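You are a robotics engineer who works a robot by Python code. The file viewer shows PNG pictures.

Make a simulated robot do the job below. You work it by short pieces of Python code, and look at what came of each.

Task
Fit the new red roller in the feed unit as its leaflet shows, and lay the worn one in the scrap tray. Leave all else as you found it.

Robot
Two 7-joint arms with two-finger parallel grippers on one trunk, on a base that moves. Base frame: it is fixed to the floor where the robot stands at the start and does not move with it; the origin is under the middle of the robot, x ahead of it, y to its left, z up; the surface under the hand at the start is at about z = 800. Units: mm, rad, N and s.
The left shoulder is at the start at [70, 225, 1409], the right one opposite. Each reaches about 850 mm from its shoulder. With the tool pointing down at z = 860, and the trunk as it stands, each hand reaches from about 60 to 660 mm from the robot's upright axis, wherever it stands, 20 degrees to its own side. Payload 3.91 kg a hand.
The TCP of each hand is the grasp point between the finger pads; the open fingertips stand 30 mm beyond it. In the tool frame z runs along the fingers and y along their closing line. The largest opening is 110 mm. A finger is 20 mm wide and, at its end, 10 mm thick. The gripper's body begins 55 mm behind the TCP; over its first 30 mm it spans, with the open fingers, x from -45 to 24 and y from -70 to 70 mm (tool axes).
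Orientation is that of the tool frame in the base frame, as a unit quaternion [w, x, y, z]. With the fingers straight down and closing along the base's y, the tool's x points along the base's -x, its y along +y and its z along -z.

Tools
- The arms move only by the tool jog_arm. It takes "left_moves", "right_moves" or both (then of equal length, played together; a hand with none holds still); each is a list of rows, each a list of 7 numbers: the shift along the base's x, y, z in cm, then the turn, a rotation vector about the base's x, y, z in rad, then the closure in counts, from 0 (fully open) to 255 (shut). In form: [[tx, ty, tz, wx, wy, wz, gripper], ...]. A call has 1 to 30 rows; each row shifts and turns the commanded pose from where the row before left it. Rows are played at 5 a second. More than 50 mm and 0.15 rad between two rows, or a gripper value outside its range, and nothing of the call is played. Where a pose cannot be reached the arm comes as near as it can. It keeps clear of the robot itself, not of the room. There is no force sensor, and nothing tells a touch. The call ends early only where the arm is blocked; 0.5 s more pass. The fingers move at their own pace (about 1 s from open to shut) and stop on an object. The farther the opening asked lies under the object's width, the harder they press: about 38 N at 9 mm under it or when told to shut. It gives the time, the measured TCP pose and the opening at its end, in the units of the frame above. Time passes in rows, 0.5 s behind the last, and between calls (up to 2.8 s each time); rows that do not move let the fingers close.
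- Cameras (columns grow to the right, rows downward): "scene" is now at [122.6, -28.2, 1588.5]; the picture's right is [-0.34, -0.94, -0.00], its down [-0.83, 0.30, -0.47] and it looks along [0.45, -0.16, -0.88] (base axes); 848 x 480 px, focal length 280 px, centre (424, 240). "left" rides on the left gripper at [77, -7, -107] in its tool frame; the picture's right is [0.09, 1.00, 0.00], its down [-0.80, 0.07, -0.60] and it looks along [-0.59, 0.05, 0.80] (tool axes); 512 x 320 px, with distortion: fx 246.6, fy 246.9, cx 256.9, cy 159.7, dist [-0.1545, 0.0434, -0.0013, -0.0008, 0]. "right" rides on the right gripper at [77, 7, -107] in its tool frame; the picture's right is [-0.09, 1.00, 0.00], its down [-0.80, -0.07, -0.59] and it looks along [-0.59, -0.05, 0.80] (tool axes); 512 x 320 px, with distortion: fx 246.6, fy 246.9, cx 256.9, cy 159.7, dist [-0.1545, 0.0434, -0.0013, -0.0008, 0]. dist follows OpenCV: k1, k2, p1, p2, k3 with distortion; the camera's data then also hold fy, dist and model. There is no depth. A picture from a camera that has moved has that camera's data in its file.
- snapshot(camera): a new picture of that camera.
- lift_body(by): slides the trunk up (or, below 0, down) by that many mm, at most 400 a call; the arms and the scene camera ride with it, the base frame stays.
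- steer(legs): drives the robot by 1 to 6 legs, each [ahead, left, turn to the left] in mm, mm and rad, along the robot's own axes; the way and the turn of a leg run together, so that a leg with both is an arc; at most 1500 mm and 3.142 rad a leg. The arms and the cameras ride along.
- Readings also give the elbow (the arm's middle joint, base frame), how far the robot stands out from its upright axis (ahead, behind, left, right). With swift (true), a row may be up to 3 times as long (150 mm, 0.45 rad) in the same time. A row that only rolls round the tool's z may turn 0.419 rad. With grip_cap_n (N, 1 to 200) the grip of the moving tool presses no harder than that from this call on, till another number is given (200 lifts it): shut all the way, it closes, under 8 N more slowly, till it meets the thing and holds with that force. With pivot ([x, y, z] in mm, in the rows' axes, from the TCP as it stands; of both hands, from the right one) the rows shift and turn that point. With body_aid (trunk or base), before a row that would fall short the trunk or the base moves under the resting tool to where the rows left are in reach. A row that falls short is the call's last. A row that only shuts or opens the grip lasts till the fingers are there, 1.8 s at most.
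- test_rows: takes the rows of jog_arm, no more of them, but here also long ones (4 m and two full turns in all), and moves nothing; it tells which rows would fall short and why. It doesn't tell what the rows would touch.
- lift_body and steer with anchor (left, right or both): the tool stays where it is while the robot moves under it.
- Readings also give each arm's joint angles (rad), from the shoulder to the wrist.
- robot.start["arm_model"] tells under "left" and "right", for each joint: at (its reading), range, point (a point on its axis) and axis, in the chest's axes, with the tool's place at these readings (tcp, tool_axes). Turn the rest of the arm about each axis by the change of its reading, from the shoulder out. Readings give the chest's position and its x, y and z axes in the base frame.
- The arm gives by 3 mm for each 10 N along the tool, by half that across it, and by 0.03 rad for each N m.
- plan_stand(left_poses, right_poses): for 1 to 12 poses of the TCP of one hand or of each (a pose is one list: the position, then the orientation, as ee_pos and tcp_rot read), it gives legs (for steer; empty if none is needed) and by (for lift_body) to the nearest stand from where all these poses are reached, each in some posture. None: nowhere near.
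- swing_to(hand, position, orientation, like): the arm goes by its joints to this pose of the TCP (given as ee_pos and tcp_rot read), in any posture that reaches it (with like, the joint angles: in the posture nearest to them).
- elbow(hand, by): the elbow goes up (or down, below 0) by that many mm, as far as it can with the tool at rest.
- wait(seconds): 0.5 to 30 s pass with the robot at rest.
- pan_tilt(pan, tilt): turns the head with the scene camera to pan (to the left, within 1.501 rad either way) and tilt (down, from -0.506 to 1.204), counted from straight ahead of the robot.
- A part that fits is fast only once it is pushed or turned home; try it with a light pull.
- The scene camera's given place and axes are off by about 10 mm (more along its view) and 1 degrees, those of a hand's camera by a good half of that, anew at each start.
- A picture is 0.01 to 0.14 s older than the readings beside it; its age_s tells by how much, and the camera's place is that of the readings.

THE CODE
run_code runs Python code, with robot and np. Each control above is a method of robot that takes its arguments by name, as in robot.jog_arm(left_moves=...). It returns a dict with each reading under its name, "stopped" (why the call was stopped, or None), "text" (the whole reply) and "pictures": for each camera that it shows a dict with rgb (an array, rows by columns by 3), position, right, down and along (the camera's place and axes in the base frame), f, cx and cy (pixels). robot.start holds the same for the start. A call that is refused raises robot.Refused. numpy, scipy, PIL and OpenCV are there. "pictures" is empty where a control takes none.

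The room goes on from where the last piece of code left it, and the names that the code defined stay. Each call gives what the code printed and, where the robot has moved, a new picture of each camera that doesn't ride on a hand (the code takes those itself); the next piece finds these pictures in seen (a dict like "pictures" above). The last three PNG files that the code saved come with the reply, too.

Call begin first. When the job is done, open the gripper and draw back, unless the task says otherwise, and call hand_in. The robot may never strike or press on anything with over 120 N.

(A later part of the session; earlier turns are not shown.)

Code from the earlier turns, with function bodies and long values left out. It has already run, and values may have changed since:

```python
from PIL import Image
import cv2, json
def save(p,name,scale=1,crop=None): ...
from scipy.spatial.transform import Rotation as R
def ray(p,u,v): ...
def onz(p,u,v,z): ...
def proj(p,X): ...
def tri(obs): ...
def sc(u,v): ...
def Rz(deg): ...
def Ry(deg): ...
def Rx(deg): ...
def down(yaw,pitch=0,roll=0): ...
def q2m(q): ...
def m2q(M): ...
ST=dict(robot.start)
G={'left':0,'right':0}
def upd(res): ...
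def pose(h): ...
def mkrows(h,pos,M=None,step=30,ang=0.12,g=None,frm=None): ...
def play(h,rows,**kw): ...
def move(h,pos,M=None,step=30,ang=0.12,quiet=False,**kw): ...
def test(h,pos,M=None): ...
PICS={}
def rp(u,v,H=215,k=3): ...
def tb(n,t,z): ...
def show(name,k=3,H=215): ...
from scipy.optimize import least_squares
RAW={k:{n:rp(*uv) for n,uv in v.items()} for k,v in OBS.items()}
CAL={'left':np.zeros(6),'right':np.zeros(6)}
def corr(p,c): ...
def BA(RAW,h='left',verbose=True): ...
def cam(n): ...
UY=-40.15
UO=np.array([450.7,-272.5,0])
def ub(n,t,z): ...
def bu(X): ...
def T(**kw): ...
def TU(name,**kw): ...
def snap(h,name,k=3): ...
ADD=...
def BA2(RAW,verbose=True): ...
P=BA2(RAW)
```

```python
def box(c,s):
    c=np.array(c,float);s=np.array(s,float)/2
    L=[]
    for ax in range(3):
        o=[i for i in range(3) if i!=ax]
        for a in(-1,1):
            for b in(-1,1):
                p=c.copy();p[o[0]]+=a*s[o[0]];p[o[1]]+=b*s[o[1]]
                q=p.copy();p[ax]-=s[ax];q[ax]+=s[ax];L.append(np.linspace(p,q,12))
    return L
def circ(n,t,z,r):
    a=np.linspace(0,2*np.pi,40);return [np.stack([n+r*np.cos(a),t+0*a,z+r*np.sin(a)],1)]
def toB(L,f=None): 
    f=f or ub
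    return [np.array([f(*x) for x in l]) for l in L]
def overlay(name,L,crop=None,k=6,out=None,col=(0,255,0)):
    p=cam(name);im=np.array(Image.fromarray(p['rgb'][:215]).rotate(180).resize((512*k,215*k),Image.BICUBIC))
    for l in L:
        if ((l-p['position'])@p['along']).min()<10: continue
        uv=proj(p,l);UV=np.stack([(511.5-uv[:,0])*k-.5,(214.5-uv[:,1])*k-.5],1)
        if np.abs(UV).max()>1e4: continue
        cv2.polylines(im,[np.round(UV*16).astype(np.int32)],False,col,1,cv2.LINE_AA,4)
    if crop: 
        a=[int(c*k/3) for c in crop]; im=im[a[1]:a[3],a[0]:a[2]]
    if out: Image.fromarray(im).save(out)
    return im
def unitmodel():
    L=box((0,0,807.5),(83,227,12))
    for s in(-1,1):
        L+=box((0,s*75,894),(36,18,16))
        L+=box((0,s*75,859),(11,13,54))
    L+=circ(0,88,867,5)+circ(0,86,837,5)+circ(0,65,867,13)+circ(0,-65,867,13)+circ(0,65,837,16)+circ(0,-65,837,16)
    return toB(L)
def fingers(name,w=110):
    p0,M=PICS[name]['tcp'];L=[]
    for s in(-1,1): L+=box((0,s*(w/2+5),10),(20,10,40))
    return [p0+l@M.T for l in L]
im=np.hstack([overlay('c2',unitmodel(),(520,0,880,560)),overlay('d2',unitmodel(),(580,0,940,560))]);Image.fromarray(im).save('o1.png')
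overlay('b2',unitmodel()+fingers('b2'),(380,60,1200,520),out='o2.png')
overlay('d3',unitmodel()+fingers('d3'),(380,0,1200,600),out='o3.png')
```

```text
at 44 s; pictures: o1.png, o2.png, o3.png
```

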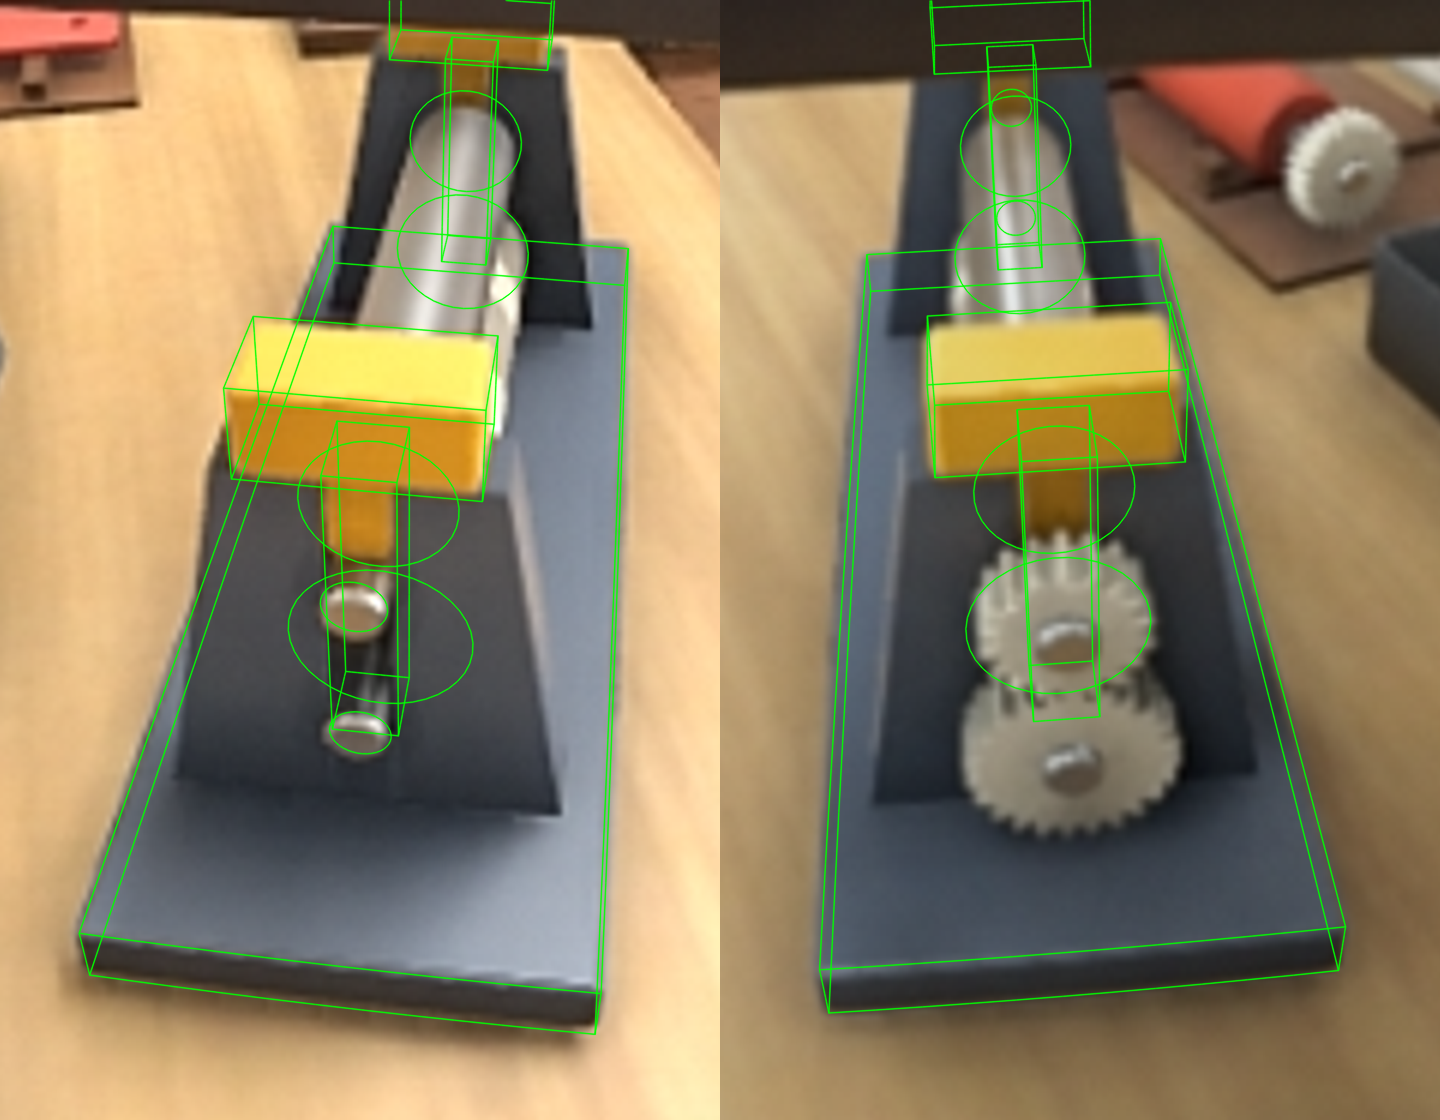

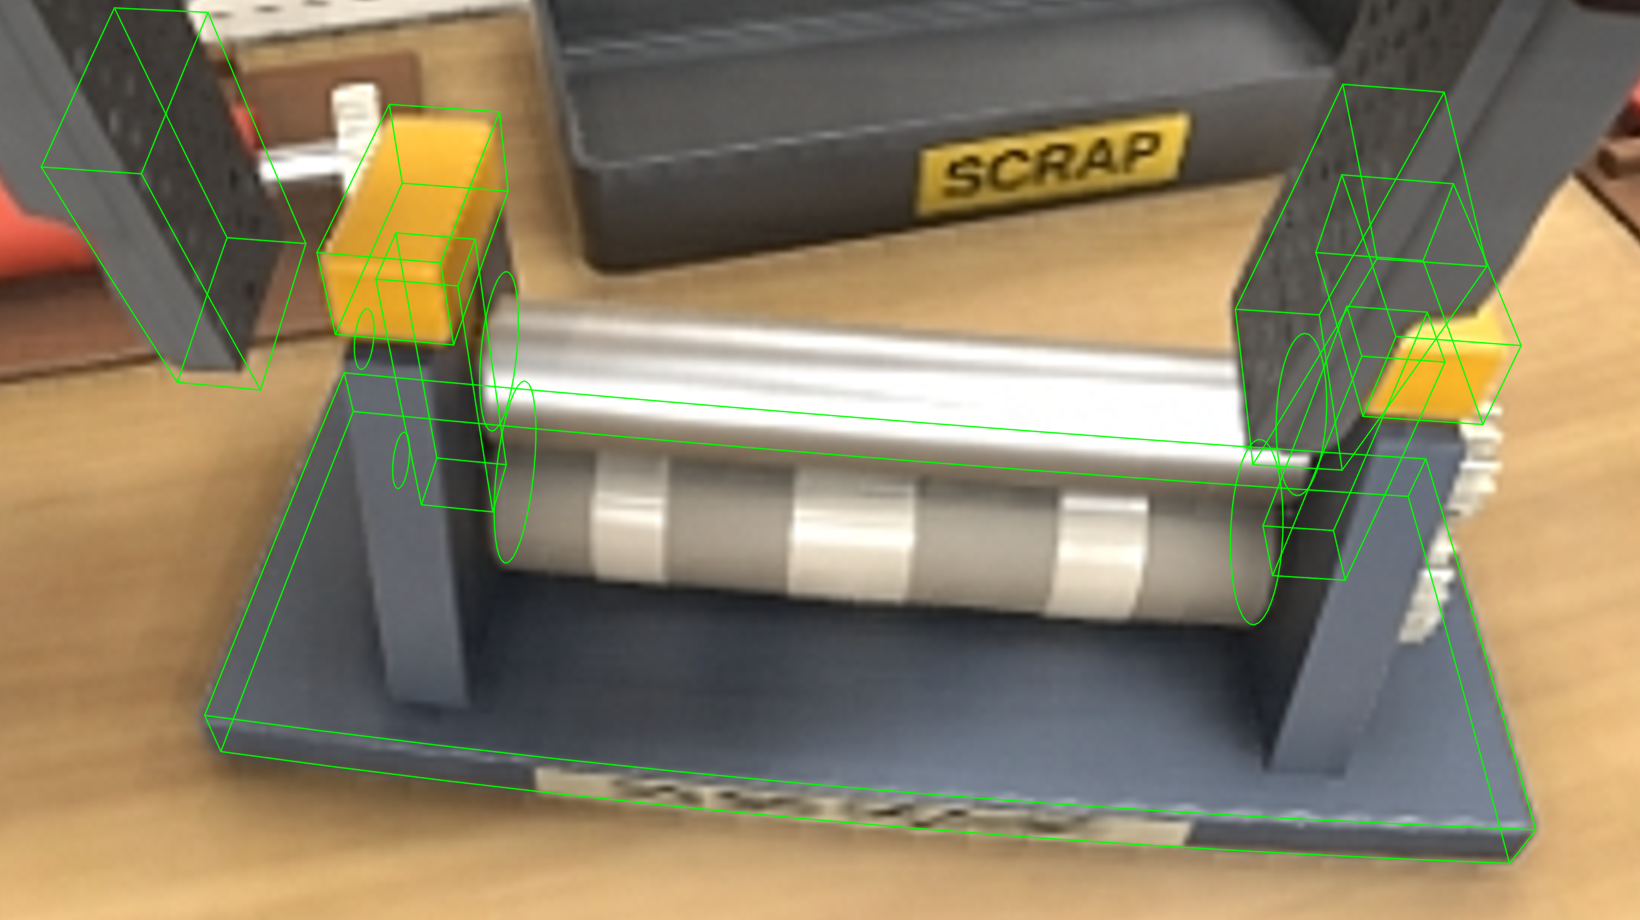

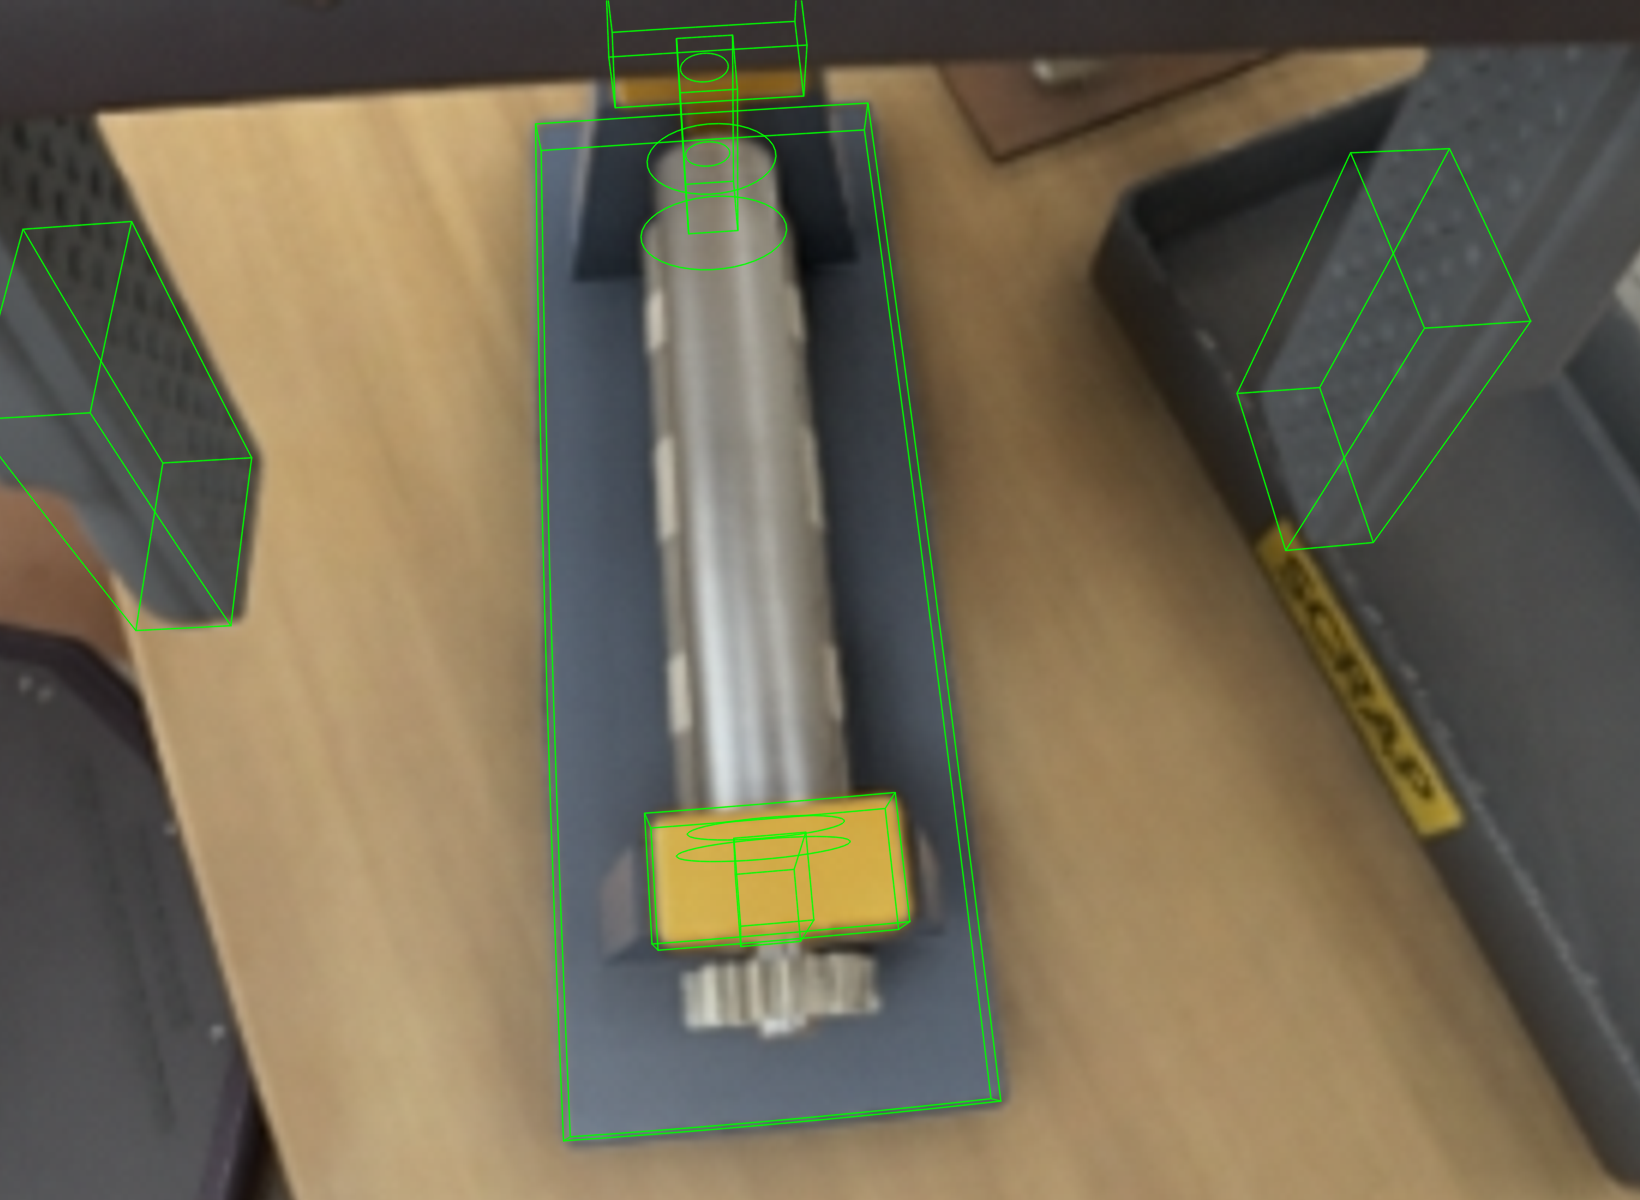

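```python
FT={'left':('b2',[(500,246),(522,178),(1003,284),(996,208)]),'right':('d3',[(502,309),(511,232),(1034,269),(1012,199)])}
del RAW['pic2']['c2']
def BA3(RAW,verbose=False):
    keys=list(RAW)
    X0=[tri([(cam(n),*uv) for n,uv in RAW[k].items()])[0] for k in keys]
    f0=np.array([10,30,-10,30,55.])
    def res(x):
        out=[];cams={}
        def gc(n):
            if n not in cams: cams[n]=corr(PICS[n],x[:6] if PICS[n]['hand']=='left' else x[6:12])
            return cams[n]
        for i,k in enumerate(keys):
            for n,uv in RAW[k].items():
                out+=list(proj(gc(n),x[17+3*i:20+3*i])[0]-uv)
        xa,za,xb,zb,hw=x[12:17]
        for h,(n,pts) in FT.items():
            p0,M=PICS[n]['tcp']
            Q=np.array([[xa,hw,za],[xb,hw,zb],[xa,-hw,za],[xb,-hw,zb]])@M.T+p0
            out+=list(1.5*(proj(gc(n),Q)-np.array([rp(*u) for u in pts])).ravel())
        return np.array(out+list((x[12:17]-f0)/np.array([2,2,2,2,1]))+list(x[:12]/np.array([.02]*3+[10]*3+[.02]*3+[10]*3)))
    s=least_squares(res,np.concatenate([CAL['left'],CAL['right'],f0]+X0),loss='soft_l1',x_scale=np.r_[[.01]*3,[1]*3,[.01]*3,[1]*(8+3*len(keys))])
    r=res(s.x)
    for o in (0,6): print('cal',np.degrees(s.x[o:o+3]),s.x[o+3:o+6])
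    print('fing',s.x[12:17],r[-33:-17]/1.5,'rms',np.sqrt(np.mean(r[:-33]**2)))
    CAL['left']=s.x[:6];CAL['right']=s.x[6:12]
    return {k:s.x[17+3*i:20+3*i] for i,k in enumerate(keys)}
P=BA3(RAW)
for k in ['FL','FR','BL','BR']: print(k,bu(P[k]))
for k in ['RFL','RFR','RBR','RBL']: print(k,P[k])
TU('upper gear axle end',d1=(755,317),d2=(753,322))
TU('lower gear axle end',d1=(757,346),d2=(756,385))
TU('upper axle end',c2=(696,305),c1=(685,350),c4=(874,170))
TU('lower axle end',c2=(697,367),c1=(690,374),c4=(866,186))
TU('new axle end',b1=(186,213),b2=(177,191),c4=(577,613),b0=(437,221),a4=(58,590),d4=(203,118))
TU('new gear axle end',d2=(897,88),b1=(579,146),d4=(548,101))
TU('tray FL rim',d1=(889,66),d2=(911,121),d3=(942,97),d5=(702,82),c1=(473,305),c2=(456,306),b0=(935,299))
TU('tray BL rim',d1=(1015,26),d2=(1046,87),d5=(909,69),c1=(238,346),c2=(191,329),c3=(275,432),b0=(926,121))
TU('tray FR rim',d1=(1143,419),d2=(1315,458),d3=(1240,599),b0=(1433,316))
TU('tray BR rim',d1=(1283,329),d2=(1479,355),d3=(1410,477),b0=(1358,152),d5=(1008,630))
```

```text
cal [ 0.5  -0.19  0.38] [-3.48 -3.36 -8.97]
cal [ 0.78 -0.89 -0.66] [6.48 3.5  0.08]
fing [ 9.02 28.59 -9.25 28.37 55.34] [-0.59 -0.06 -0.29 -0.21 -0.43  0.44 -0.17 -0.88  0.14 -0.09  0.27  0.31  0.05 -0.46  0.36  0.4 ] rms 0.5770324443355641
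FL [-41.99 113.45 813.37]
FR [ -42.17 -113.33  813.26]
BL [ 41.03 113.67 812.82]
BR [  41.52 -112.76  811.2 ]
RFL [641.95 -58.54 805.76]
RFR [ 571.13 -242.79  805.24]
RBR [ 671.97 -282.16  806.05]
RBL [743.65 -96.91 805.45]
upper gear axle end unit [ -1.85 -95.25 863.3 ] base [ 387.86 -344.11  863.3 ] [0.4, 0.4]
lower gear axle end unit [ -1.39 -98.72 839.8 ] base [ 385.98 -347.06  839.8 ] [0.6, 0.6]
upper axle end unit [ -1.31  89.33 867.43] base [ 507.3  -203.38  867.43] [0.2, 0.5, 0.5]
lower axle end unit [  0.06  85.87 836.35] base [ 506.12 -206.9   836.35] [0.1, 0.5, 0.4]
new axle end unit [ 37.41 290.37 829.85] base [666.52 -74.67 829.85] [1.8, 0.5, 0.7, 1.1, 1.7, 0.6]
new gear axle end unit [ 96.51 115.23 829.35] base [ 598.77 -246.65  829.35] [0.2, 0.5, 0.7]
tray FL rim unit [ 90.8   69.11 834.33] base [ 564.66 -278.22  834.33] [0.8, 1.0, 2.1, 1.2, 2.1, 0.4, 1.1]
tray BL rim unit [179.5   99.38 835.61] base [ 651.98 -312.27  835.61] [3.0, 1.7, 2.7, 1.8, 1.5, 1.1, 1.0]
tray FR rim unit [ 166.62 -146.33  833.75] base [ 483.7  -491.78  833.75] [1.6, 3.8, 1.5, 1.7]
tray BR rim unit [ 255.84 -116.17  834.15] base [ 571.35 -526.25  834.15] [1.1, 1.0, 0.3, 0.4, 0.1]
at 44 s; pictures: none, as the robot has not moved
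```

```python
UO=UO+Rz(UY)@np.array([-0.5,0,0])
RY=-21.2; RO=(P['RFL']+P['RFR']+P['RBR']+P['RBL'])/4; RO[2]=0; print(RO)
def rb(n,t,z): return RO+Rz(RY)@np.array([n,t,z],float)
def br(X): return Rz(-RY)@(np.array(X)-RO)
def TR(name,**kw):
    X,e=T(**kw); print(name,'rest',br(X),'base',X,e); return X
for k in ['RFL','RFR','RBR','RBL']: print(k,br(P[k]))
TR('g1',c4=(478,266),b0=(746,133),c2=(103,620),c1=(238,604),a4=(618,500))
TR('g2',c4=(556,272),c2=(248,597),c1=(340,583),a4=(590,586))
TR('g4',c4=(672,286),b0=(728,293),c2=(442,570),c1=(489,556))
TR('p1',c4=(440,470),b0=(573,128),a4=(370,464))
TR('p2',c4=(522,478),a4=(306,545))
TR('p4',c4=(652,495),b0=(530,281))
print(br([666.52,-74.67,829.85]),br([598.77,-246.65,829.35]))
def PS(p,M): return list(map(float,p))+m2q(M)
Lp=[PS(ub(0,75,920),down(UY-90)),PS(ub(0,0,850),down(UY-90)),PS(ub(0,0,980),down(UY-90)),PS(rb(25,0,840),down(RY-90)),PS(rb(25,0,980),down(RY-90)),PS(rb(-25,0,845),down(RY-90))]
Rp=[PS(ub(0,-75,920),down(UY+90)),PS(ub(0,0,850),down(UY+90)),PS(ub(0,0,980),down(UY+90)),PS([568,-402,840],down(RY+90)),PS([568,-402,960],down(RY+90))]
print(robot.plan_stand(left_poses=Lp,right_poses=Rp))
print(ST['text'])
```

```text
[ 657.18 -170.1     0.  ]
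RFL [-54.54  98.5  805.76]
RFR [-53.94 -98.89 805.24]
RBR [ 54.32 -99.13 806.05]
RBL [ 54.16  99.51 805.45]
g1 rest [ 46.3  -45.02 816.48] base [ 684.06 -228.81  816.48] [1.3, 0.9, 0.9, 0.4, 0.5]
g2 rest [  8.85 -45.47 816.56] base [ 648.99 -215.7   816.56] [1.2, 1.2, 0.5, 1.8]
g4 rest [-45.4  -44.51 817.74] base [ 598.75 -195.18  817.74] [2.2, 2.3, 1.4, 0.8]
p1 rest [ 46.66  46.24 814.66] base [ 717.41 -143.86  814.66] [0.5, 1.2, 1.3]
p2 rest [  8.77  45.23 816.56] base [ 681.71 -131.1   816.56] [0.0, 0.0]
p4 rest [-46.6   44.73 818.12] base [ 629.91 -111.54  818.12] [1.4, 1.4]
[-25.8   92.35 829.85] [-26.77 -92.49 829.35]
{'stopped': None, 'text': 'legs: [[150.0, -75.0, 0.0]]\nby: -200.0', 'legs': [[150.0, -75.0, 0.0]], 'by': -200.0, 'pictures': {}}
t: 43.7
left_ee_pos: [566.5, -86.6, 1040.2]
left_tcp_rot: [0.0, 0.824, 0.567, 0.001]
left_grip_width: 109.9
left_joint angles: [1.606, 0.398, -1.993, 1.304, -1.18, 0.131, 0.96]
left_elbow: [451.9, 160.6, 1411.4]
right_ee_pos: [535.5, -400.8, 1000.1]
right_tcp_rot: [-0.073, -0.563, 0.822, -0.047]
right_grip_width: 110.2
right_joint angles: [1.401, -0.155, -2.525, 0.314, -1.124, 0.642, 0.677]
right_elbow: [264.8, -293.5, 1346.5]
right joints allow a turn about the tool's z of: [2.269, -3.665]
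trunk travel left (down, up): [-907.0, 33.0]
robot x, y, heading: [-1.7, 0.5, -0.396]
stands out: [719.0, 265.0, 405.0, 287.0]
chest position: [7.3, -2.4, 1410.5]
chest axes: [[0.9212, -0.3891, -0.0054], [0.3891, 0.9212, -0.0004], [0.0052, -0.0017, 1.0]]
head pan, tilt: [-0.079, 1.0]
at 44 s; pictures: scene
```

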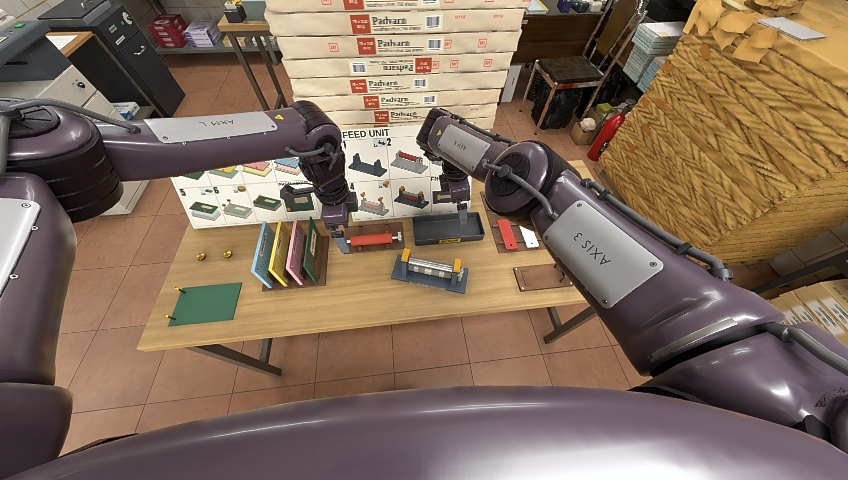

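```python
AM=robot.start['arm_model']
def fk(h,q):
    m=AM[h];Rm=np.eye(3);t=np.zeros(3);pts=[]
    for i in range(7):
        a=np.array(m['axis'][i]);a=a/np.linalg.norm(a);p=np.array(m['point'][i])
        pts.append(Rm@p+t)
        Ri=R.from_rotvec(a*(q[i]-m['at'][i])).as_matrix()
        t=t+Rm@(p-Ri@p);Rm=Rm@Ri
    return Rm@np.array(m['tcp'])+t,Rm@np.array(m['tool_axes']).T,pts
def ik(h,pos,M,cp,cyaw,q0,marg=0.1):
    C=Rz(cyaw);pl=C.T@(np.array(pos)-cp);Ml=C.T@M
    rg=np.array(AM[h]['range']);lo=rg[:,0]+marg;hi=rg[:,1]-marg;lo[3]=0.4
    def f(q):
        p,Mm,_=fk(h,q);return np.r_[p-pl,300*R.from_matrix(Mm@Ml.T).as_rotvec(),0.5*(q-q0)]
    s=least_squares(f,np.clip(q0,lo+1e-3,hi-1e-3),bounds=(lo,hi));return s.x,np.linalg.norm(s.fun[:6])
qn=np.array([1.5,0.4,-1.9,1.3,-1.1,0.1,1.0])
for fw,lf,dz in [(100,-30,-150),(130,-40,-150),(130,-40,-100),(150,-75,-200),(100,-40,-200)]:
    cp=np.array([5,-4,1410+dz])+Rz(-22.8)@np.array([fw,lf,0]);print(fw,lf,dz)
    for h,LL in(('left',Lp),('right',Rp)):
        for ps_ in LL:
            q,e=ik(h,ps_[:3],q2m(ps_[3:]),cp,-22.8,qn); print('  ',h,np.array(ps_[:3]).round(),q,round(e,1))
```

```text
100 -30 -150
   left [ 499. -215.  920.] [ 1.62  0.27 -1.88  1.65 -1.27  0.02  1.07] 0.0
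   left [ 450. -272.  850.] [ 1.46  0.02 -1.94  1.43 -1.19 -0.06  1.11] 0.0
   left [ 450. -272.  980.] [ 1.71  0.08 -1.78  1.61 -1.37  0.14  1.22] 0.0
   left [ 680. -179.  840.] [ 1.47  0.17 -2.05  0.87 -1.12  0.23  0.8 ] 0.0
   left [ 680. -179.  980.] [ 1.72  0.28 -1.93  1.08 -1.35  0.28  0.83] 0.0
   left [ 634. -161.  845.] [ 1.49  0.34 -1.98  1.21 -1.13  0.08  0.93] 0.0
   right [ 402. -330.  920.] [ 1.6   0.62 -1.87  1.97 -1.3  -0.09  1.64] 0.0
   right [ 450. -272.  850.] [ 1.43  0.34 -1.89  1.65 -1.22 -0.16  1.61] 0.0
   right [ 450. -272.  980.] [ 1.72  0.39 -1.8   1.84 -1.37  0.09  1.75] 0.0
   right [ 568. -402.  840.] [ 1.48  0.22 -2.03  0.99 -1.11  0.18  0.8 ] 0.0
   right [ 568. -402.  960.] [ 1.69  0.31 -1.93  1.18 -1.31  0.23  0.85] 0.0
130 -40 -150
   left [ 499. -215.  920.] [ 1.62  0.32 -1.88  1.78 -1.28 -0.02  1.15] 0.0
   left [ 450. -272.  850.] [ 1.45  0.07 -1.93  1.56 -1.2  -0.11  1.19] 0.0
   left [ 450. -272.  980.] [ 1.71  0.12 -1.77  1.75 -1.37  0.11  1.32] 0.0
   left [ 680. -179.  840.] [ 1.48  0.3  -2.01  1.09 -1.12  0.13  0.87] 0.0
   left [ 680. -179.  980.] [ 1.72  0.39 -1.9   1.28 -1.36  0.21  0.92] 0.0
   left [ 634. -161.  845.] [ 1.49  0.43 -1.98  1.38 -1.13  0.01  0.99] 0.0
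   right [ 402. -330.  920.] [ 1.59  0.61 -1.87  2.06 -1.31 -0.12  1.74] 0.0
   right [ 450. -272.  850.] [ 1.42  0.33 -1.89  1.74 -1.23 -0.2   1.7 ] 0.0
   right [ 450. -272.  980.] [ 1.72  0.37 -1.79  1.94 -1.37  0.08  1.86] 0.0
   right [ 568. -402.  840.] [ 1.48  0.29 -1.99  1.16 -1.12  0.09  0.89] 0.0
   right [ 568. -402.  960.] [ 1.69  0.37 -1.89  1.34 -1.32  0.17  0.95] 0.0
130 -40 -100
   left [ 499. -215.  920.] [ 1.52  0.3  -1.94  1.7  -1.2  -0.09  1.1 ] 0.0
   left [ 450. -272.  850.] [ 1.36  0.04 -1.99  1.45 -1.12 -0.16  1.12] 0.0
   left [ 450. -272.  980.] [ 1.61  0.11 -1.83  1.69 -1.32  0.01  1.28] 0.0
   left [ 680. -179.  840.] [ 1.38  0.24 -2.05  0.96 -1.03  0.14  0.83] 0.0
   left [ 680. -179.  980.] [ 1.64  0.38 -1.93  1.24 -1.27  0.17  0.91] 0.0
   left [ 634. -161.  845.] [ 1.4   0.38 -2.01  1.26 -1.04 -0.    0.94] 0.0
   right [ 402. -330.  920.] [ 1.49  0.59 -1.93  1.98 -1.22 -0.22  1.67] 0.0
   right [ 450. -272.  850.] [ 1.32  0.3  -1.93  1.62 -1.15 -0.26  1.61] 0.0
   right [ 450. -272.  980.] [ 1.58  0.37 -1.81  1.87 -1.34 -0.06  1.8 ] 0.0
   right [ 568. -402.  840.] [ 1.38  0.23 -2.04  1.03 -1.04  0.09  0.85] 0.0
   right [ 568. -402.  960.] [ 1.6   0.34 -1.93  1.29 -1.24  0.13  0.93] 0.0
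150 -75 -200
   left [ 499. -215.  920.] [ 1.72  0.47 -1.82  1.98 -1.35  0.05  1.19] 0.0
   left [ 450. -272.  850.] [ 1.56  0.21 -1.88  1.81 -1.27 -0.08  1.29] 0.0
   left [ 450. -272.  980.] [ 1.87  0.25 -1.75  1.95 -1.37  0.23  1.39] 0.0
   left [ 680. -179.  840.] [ 1.58  0.49 -1.97  1.34 -1.2   0.1   0.89] 0.0
   left [ 680. -179.  980.] [ 1.9   0.52 -1.98  1.46 -1.37  0.31  0.94] 0.0
   left [ 634. -161.  845.] [ 1.6   0.6  -1.95  1.59 -1.21  0.02  1.01] 0.0
   right [ 402. -330.  920.] [ 1.7   0.51 -1.8   2.14 -1.37  0.01  1.93] 0.0
   right [ 450. -272.  850.] [ 1.5   0.24 -1.82  1.82 -1.32 -0.13  1.87] 0.0
   right [ 450. -272.  980.] [ 1.87  0.27 -1.75  1.96 -1.37  0.23  1.99] 0.0
   right [ 568. -402.  840.] [ 1.56  0.28 -1.93  1.31 -1.22  0.08  1.02] 0.0
   right [ 568. -402.  960.] [ 1.81  0.32 -1.88  1.43 -1.37  0.26  1.07] 0.0
100 -40 -200
   left [ 499. -215.  920.] [ 1.71  0.32 -1.82  1.72 -1.35  0.1   1.09] 0.0
   left [ 450. -272.  850.] [ 1.56  0.08 -1.88  1.55 -1.27 -0.    1.16] 0.0
   left [ 450. -272.  980.] [ 1.86  0.12 -1.78  1.67 -1.37  0.27  1.25] 0.0
   left [ 680. -179.  840.] [ 1.56  0.25 -2.01  0.99 -1.2   0.23  0.81] 0.0
   left [ 680. -179.  980.] [ 1.86  0.29 -2.01  1.13 -1.37  0.4   0.85] 0.0
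   left [ 634. -161.  845.] [ 1.58  0.4  -1.95  1.31 -1.22  0.1   0.95] 0.0
   right [ 402. -330.  920.] [ 1.71  0.61 -1.82  2.02 -1.37  0.03  1.7 ] 0.0
   right [ 450. -272.  850.] [ 1.52  0.34 -1.84  1.72 -1.3  -0.08  1.68] 0.0
   right [ 450. -272.  980.] [ 1.88  0.36 -1.81  1.86 -1.37  0.24  1.79] 0.0
   right [ 568. -402.  840.] [ 1.56  0.25 -1.98  1.08 -1.2   0.19  0.84] 0.0
   right [ 568. -402.  960.] [ 1.8   0.29 -1.94  1.2  -1.37  0.31  0.87] 0.0
at 44 s; pictures: none, as the robot has not moved
```

```python
move('right',tb(480,-200,1120),down(UY+90))
move('left',tb(450,150,1120),down(RY-90))
res=upd(robot.steer(legs=[[110,-30,0]]))
res=upd(robot.lift_body(by=-100)); print(res['text'])
res=upd(robot.pan_tilt(pan=0.0,tilt=1.05))
```

```text
right at [ 369.8 -357.3 1120.2] err [-6.65  1.43  0.2 ] rot err deg [-0.01 -0.26 -0.05] w 110.2
left at [ 470.9  -23.3 1121. ] err [-2.97 -2.07  1.  ] rot err deg [ 0.06 -0.09  0.26] w 109.9
t: 52.4
left_ee_pos: [559.4, -92.5, 1021.3]
left_tcp_rot: [0.0, 0.824, 0.566, 0.002]
left_grip_width: 109.9
left_joint angles: [1.862, 0.686, -2.023, 1.93, -1.246, 0.113, 1.248]
left_elbow: [525.7, 182.3, 1378.0]
right_ee_pos: [458.7, -426.9, 1021.5]
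right_tcp_rot: [0.002, -0.421, 0.907, -0.002]
right_grip_width: 110.2
right_joint angles: [1.847, 0.691, -2.025, 1.789, -1.253, 0.138, 1.375]
right_elbow: [213.0, -558.8, 1375.4]
trunk travel left (down, up): [-807.0, 133.0]
robot x, y, heading: [90.2, -67.5, -0.4]
stands out: [550.0, 265.0, 475.0, 479.0]
chest position: [94.4, -73.7, 1313.6]
chest axes: [[0.9212, -0.3891, -0.0039], [0.3891, 0.9212, 0.0001], [0.0036, -0.0016, 1.0]]
head pan, tilt: [-0.079, 1.0]
at 53 s; pictures: scene
```

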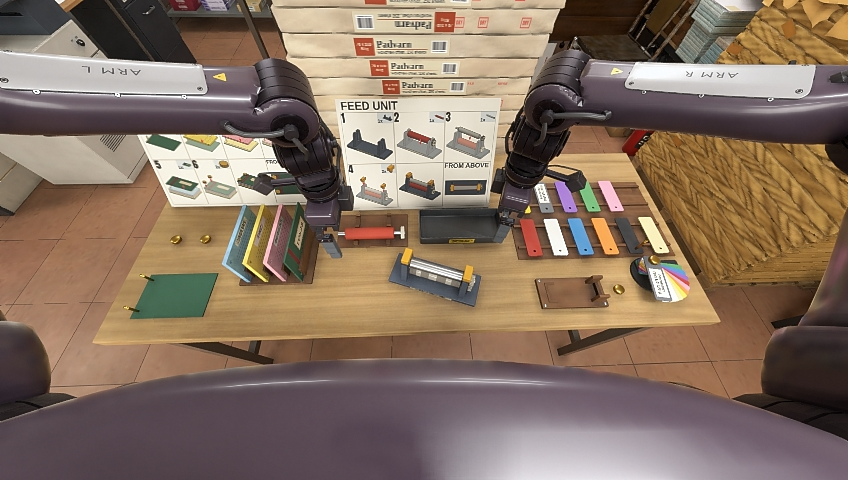

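```python
def cnt(w): return int(round(np.clip(255*(1-w/110),0,255)))
def grip(h,w=None,c=None,n=2,**kw):
    G[h]=cnt(w) if c is None else c
    res=play(h,[[0,0,0,0,0,0,G[h]]]*n,**kw); print(h,'width',ST[h+'_grip_width'],'at',pose(h)[0]); return res
def err(h,pos,M):
    p,Mm=pose(h); return p-np.array(pos),np.degrees(R.from_matrix(Mm@M.T).as_rotvec())
def fine(h,pos,M,step=30,tol=0.4,n=3):
    for i in range(n+1):
        res=move(h,pos,M,step=step,quiet=True)
        e,a=err(h,pos,M)
        if res.get('stopped') or (np.linalg.norm(e)<tol and np.linalg.norm(a)<0.25): break
    print(h,'at',pose(h)[0],'unit',bu(pose(h)[0]),'err',e,'rot',a,'w',ST[h+'_grip_width'],'it',i)
def rel(h,d,step=10,quiet=False,**kw):
    d=np.array(d,float);n=max(1,int(np.ceil(np.linalg.norm(d)/step)))
    res=play(h,[list(map(float,d/n/10))+[0,0,0,G[h]]]*n,**kw)
    if not quiet: print(h,'at',pose(h)[0],'unit',bu(pose(h)[0]),'w',ST[h+'_grip_width'])
    return res
def unitmodel(plugs=(1,-1),rollers=True):
    L=box((0,0,807),(83,227,12))
    for s in(-1,1):
        if s in plugs: L+=box((0,s*75,894),(36,18,16))
        L+=box((0,s*75,859.5),(11,13,53))
    if rollers: L+=circ(0,88,865.5,5)+circ(0,86.5,838,5)+circ(0,-96,865.5,5)+circ(0,-98,838,5)
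    return toB(L)
ML=down(UY-90);MR=down(UY+90)
G['left']=cnt(64)
fine('left',ub(0,75,960),ML)
fine('right',ub(0,-190,980),down(UY+90,15))
snap('left','e1');snap('right','e2')
im=np.hstack([overlay('e1',unitmodel()+fingers('e1',ST['left_grip_width']),(480,0,980,560)),overlay('e2',unitmodel(),(580,0,940,560))]);Image.fromarray(im).save('o1.png')
```

```text
left at [ 497.9 -215.7  959.6] unit [ -0.05  73.85 959.6 ] err [-0.78 -0.85 -0.4 ] rot [-0.26  0.01 -0.05] w 63.6 it 3
right at [ 327.3 -417.3  980.2] unit [  -0.46 -190.25  980.2 ] err [-0.51  0.11  0.2 ] rot [-0.16  0.36 -0.11] w 110.2 it 3
at 61 s; pictures: scene, e1.png, e2.png, o1.png
```

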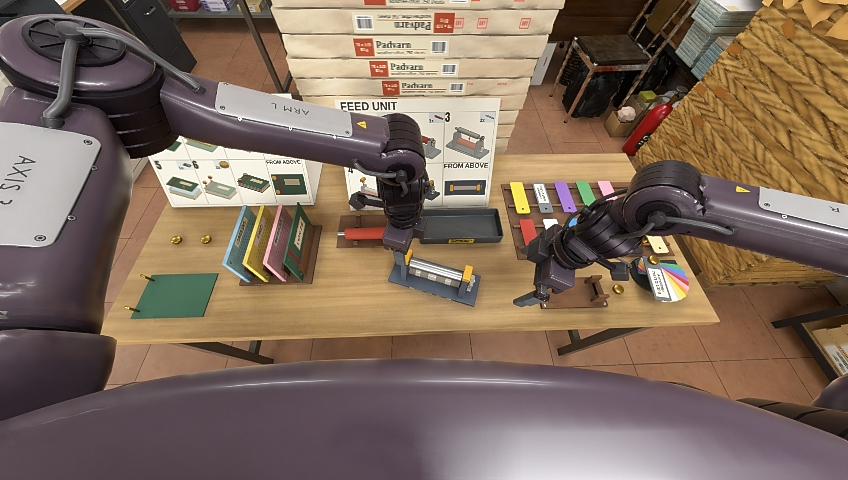

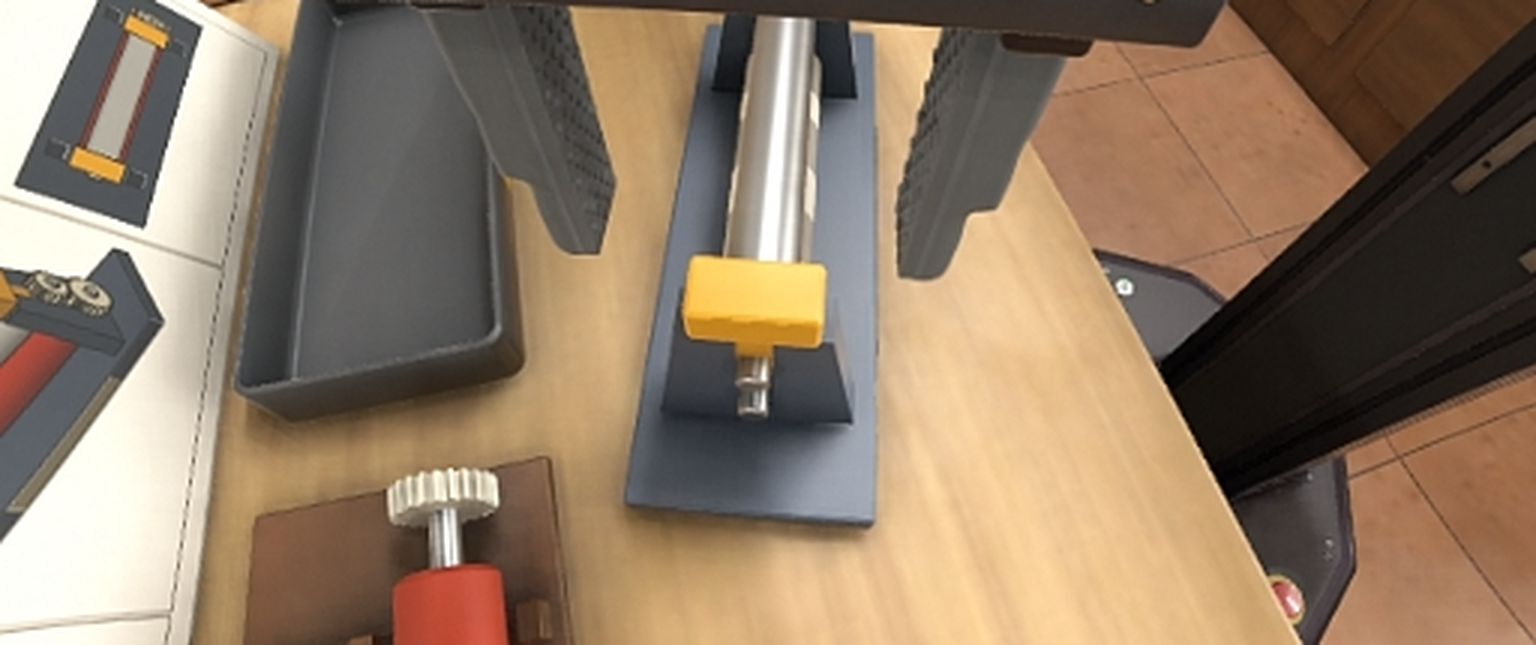

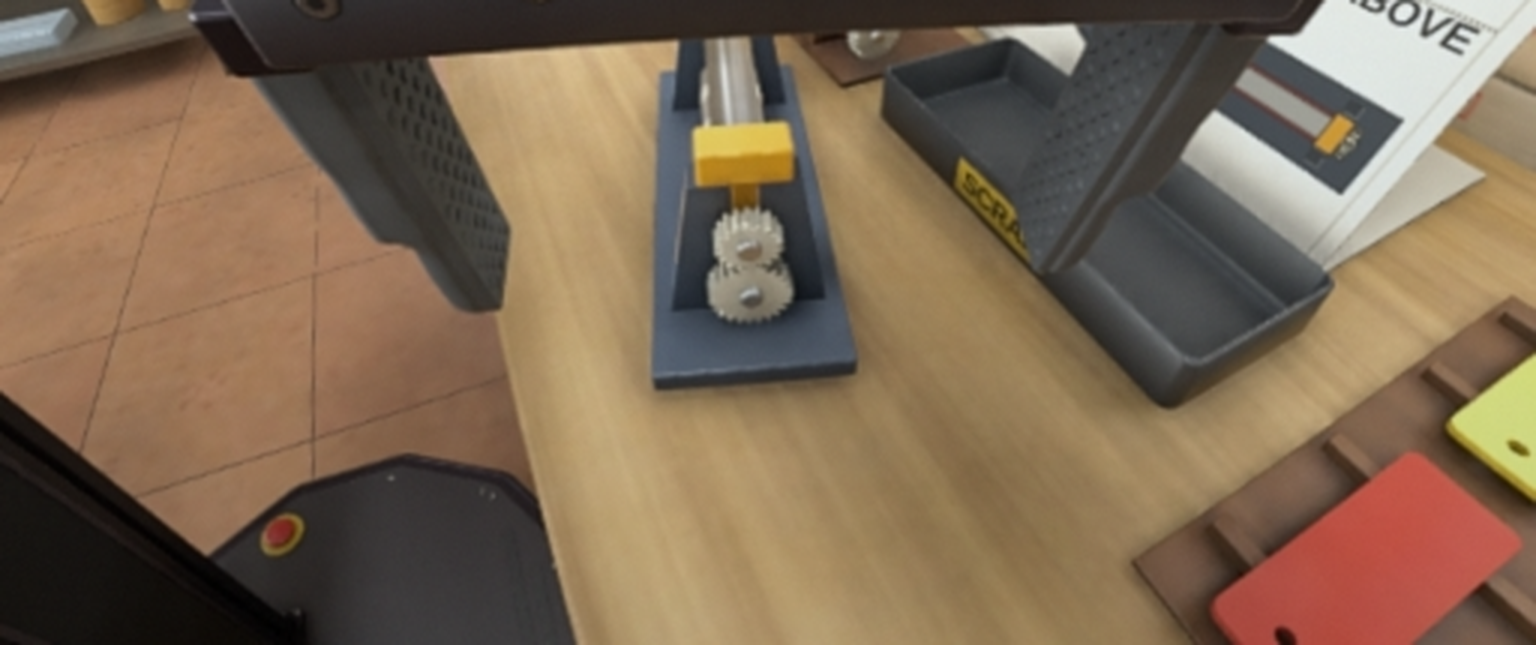

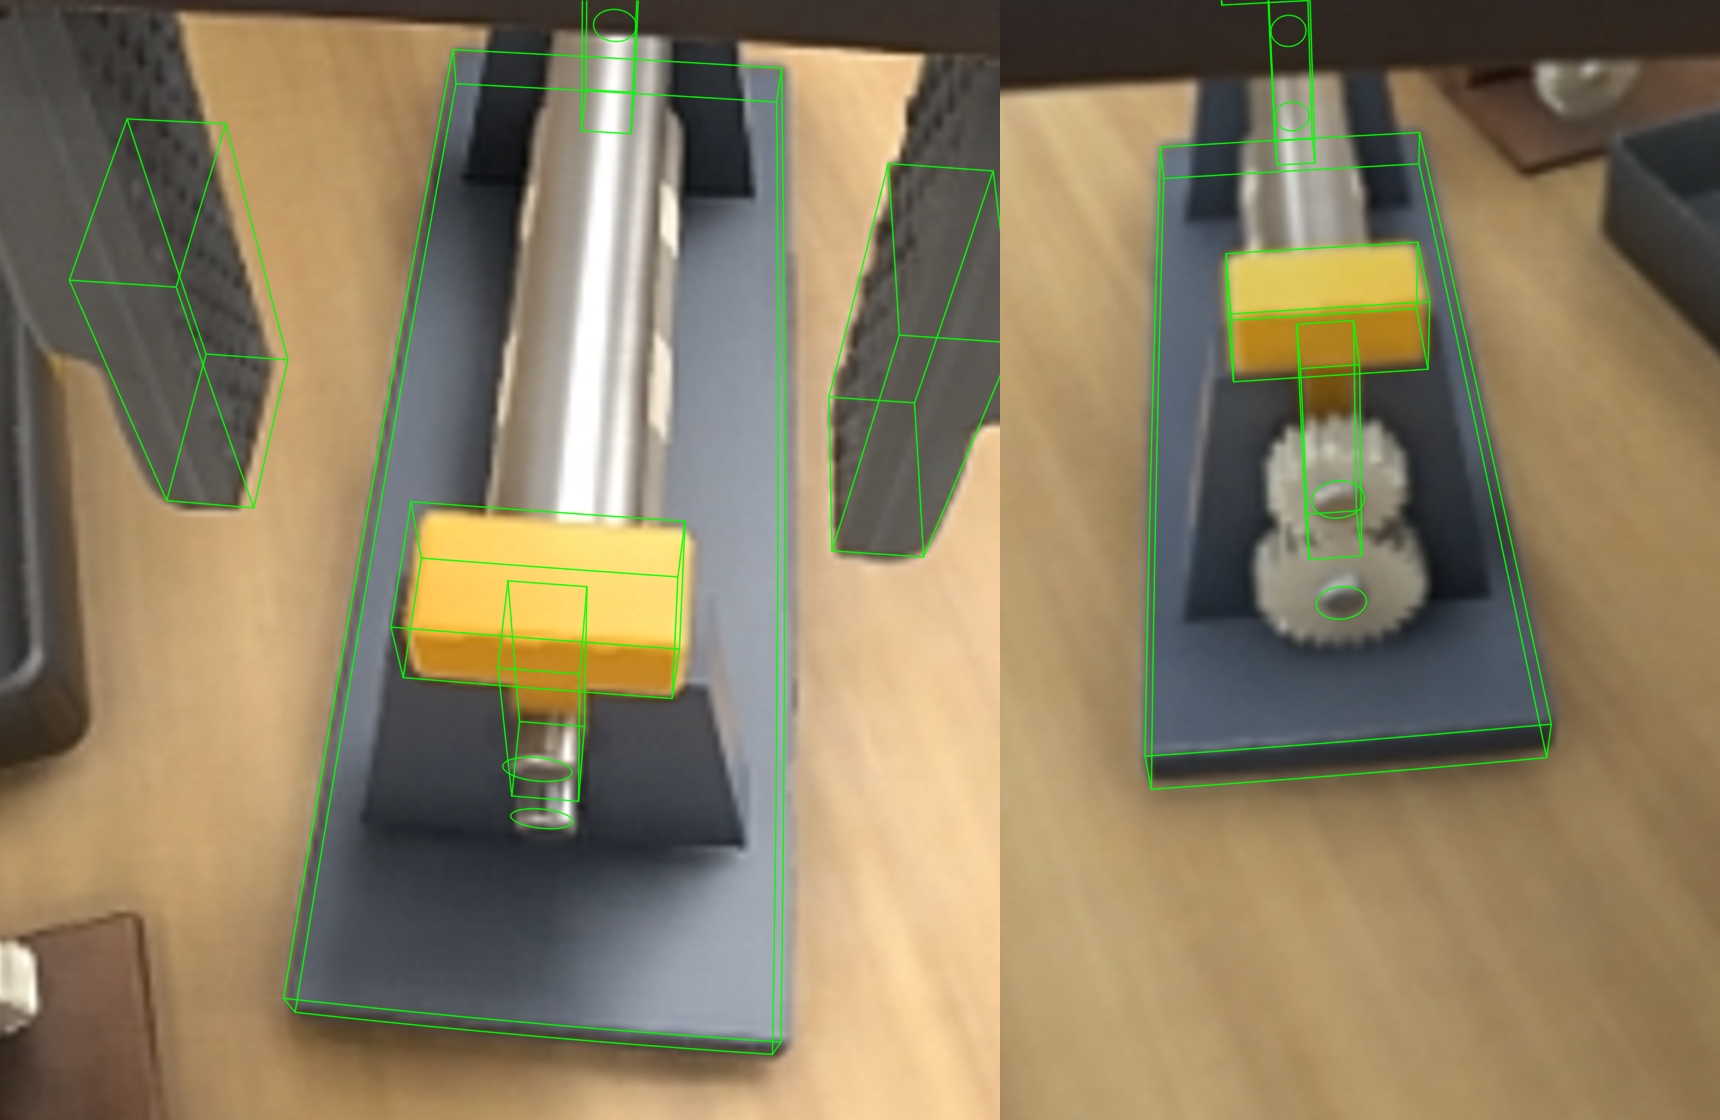

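```python
def urel(h,n=0,t=0,z=0,**kw): return rel(h,Rz(UY)@np.array([n,t,z],float),**kw)
urel('left',-1.2,1,-39,step=15)
snap('left','e3')
overlay('e3',unitmodel()+fingers('e3',ST['left_grip_width']),(480,0,1020,560),out='o1.png')
print(err('left',ub(0,75,920),ML))
```

```text
left at [ 496.6 -214.9  920. ] unit [ -1.56  73.62 920.  ] w 63.6
(array([-2.08, -0.05,  0.  ]), array([-0.26,  0.01,  0.05]))
at 62 s; pictures: scene, e3.png, o1.png
```

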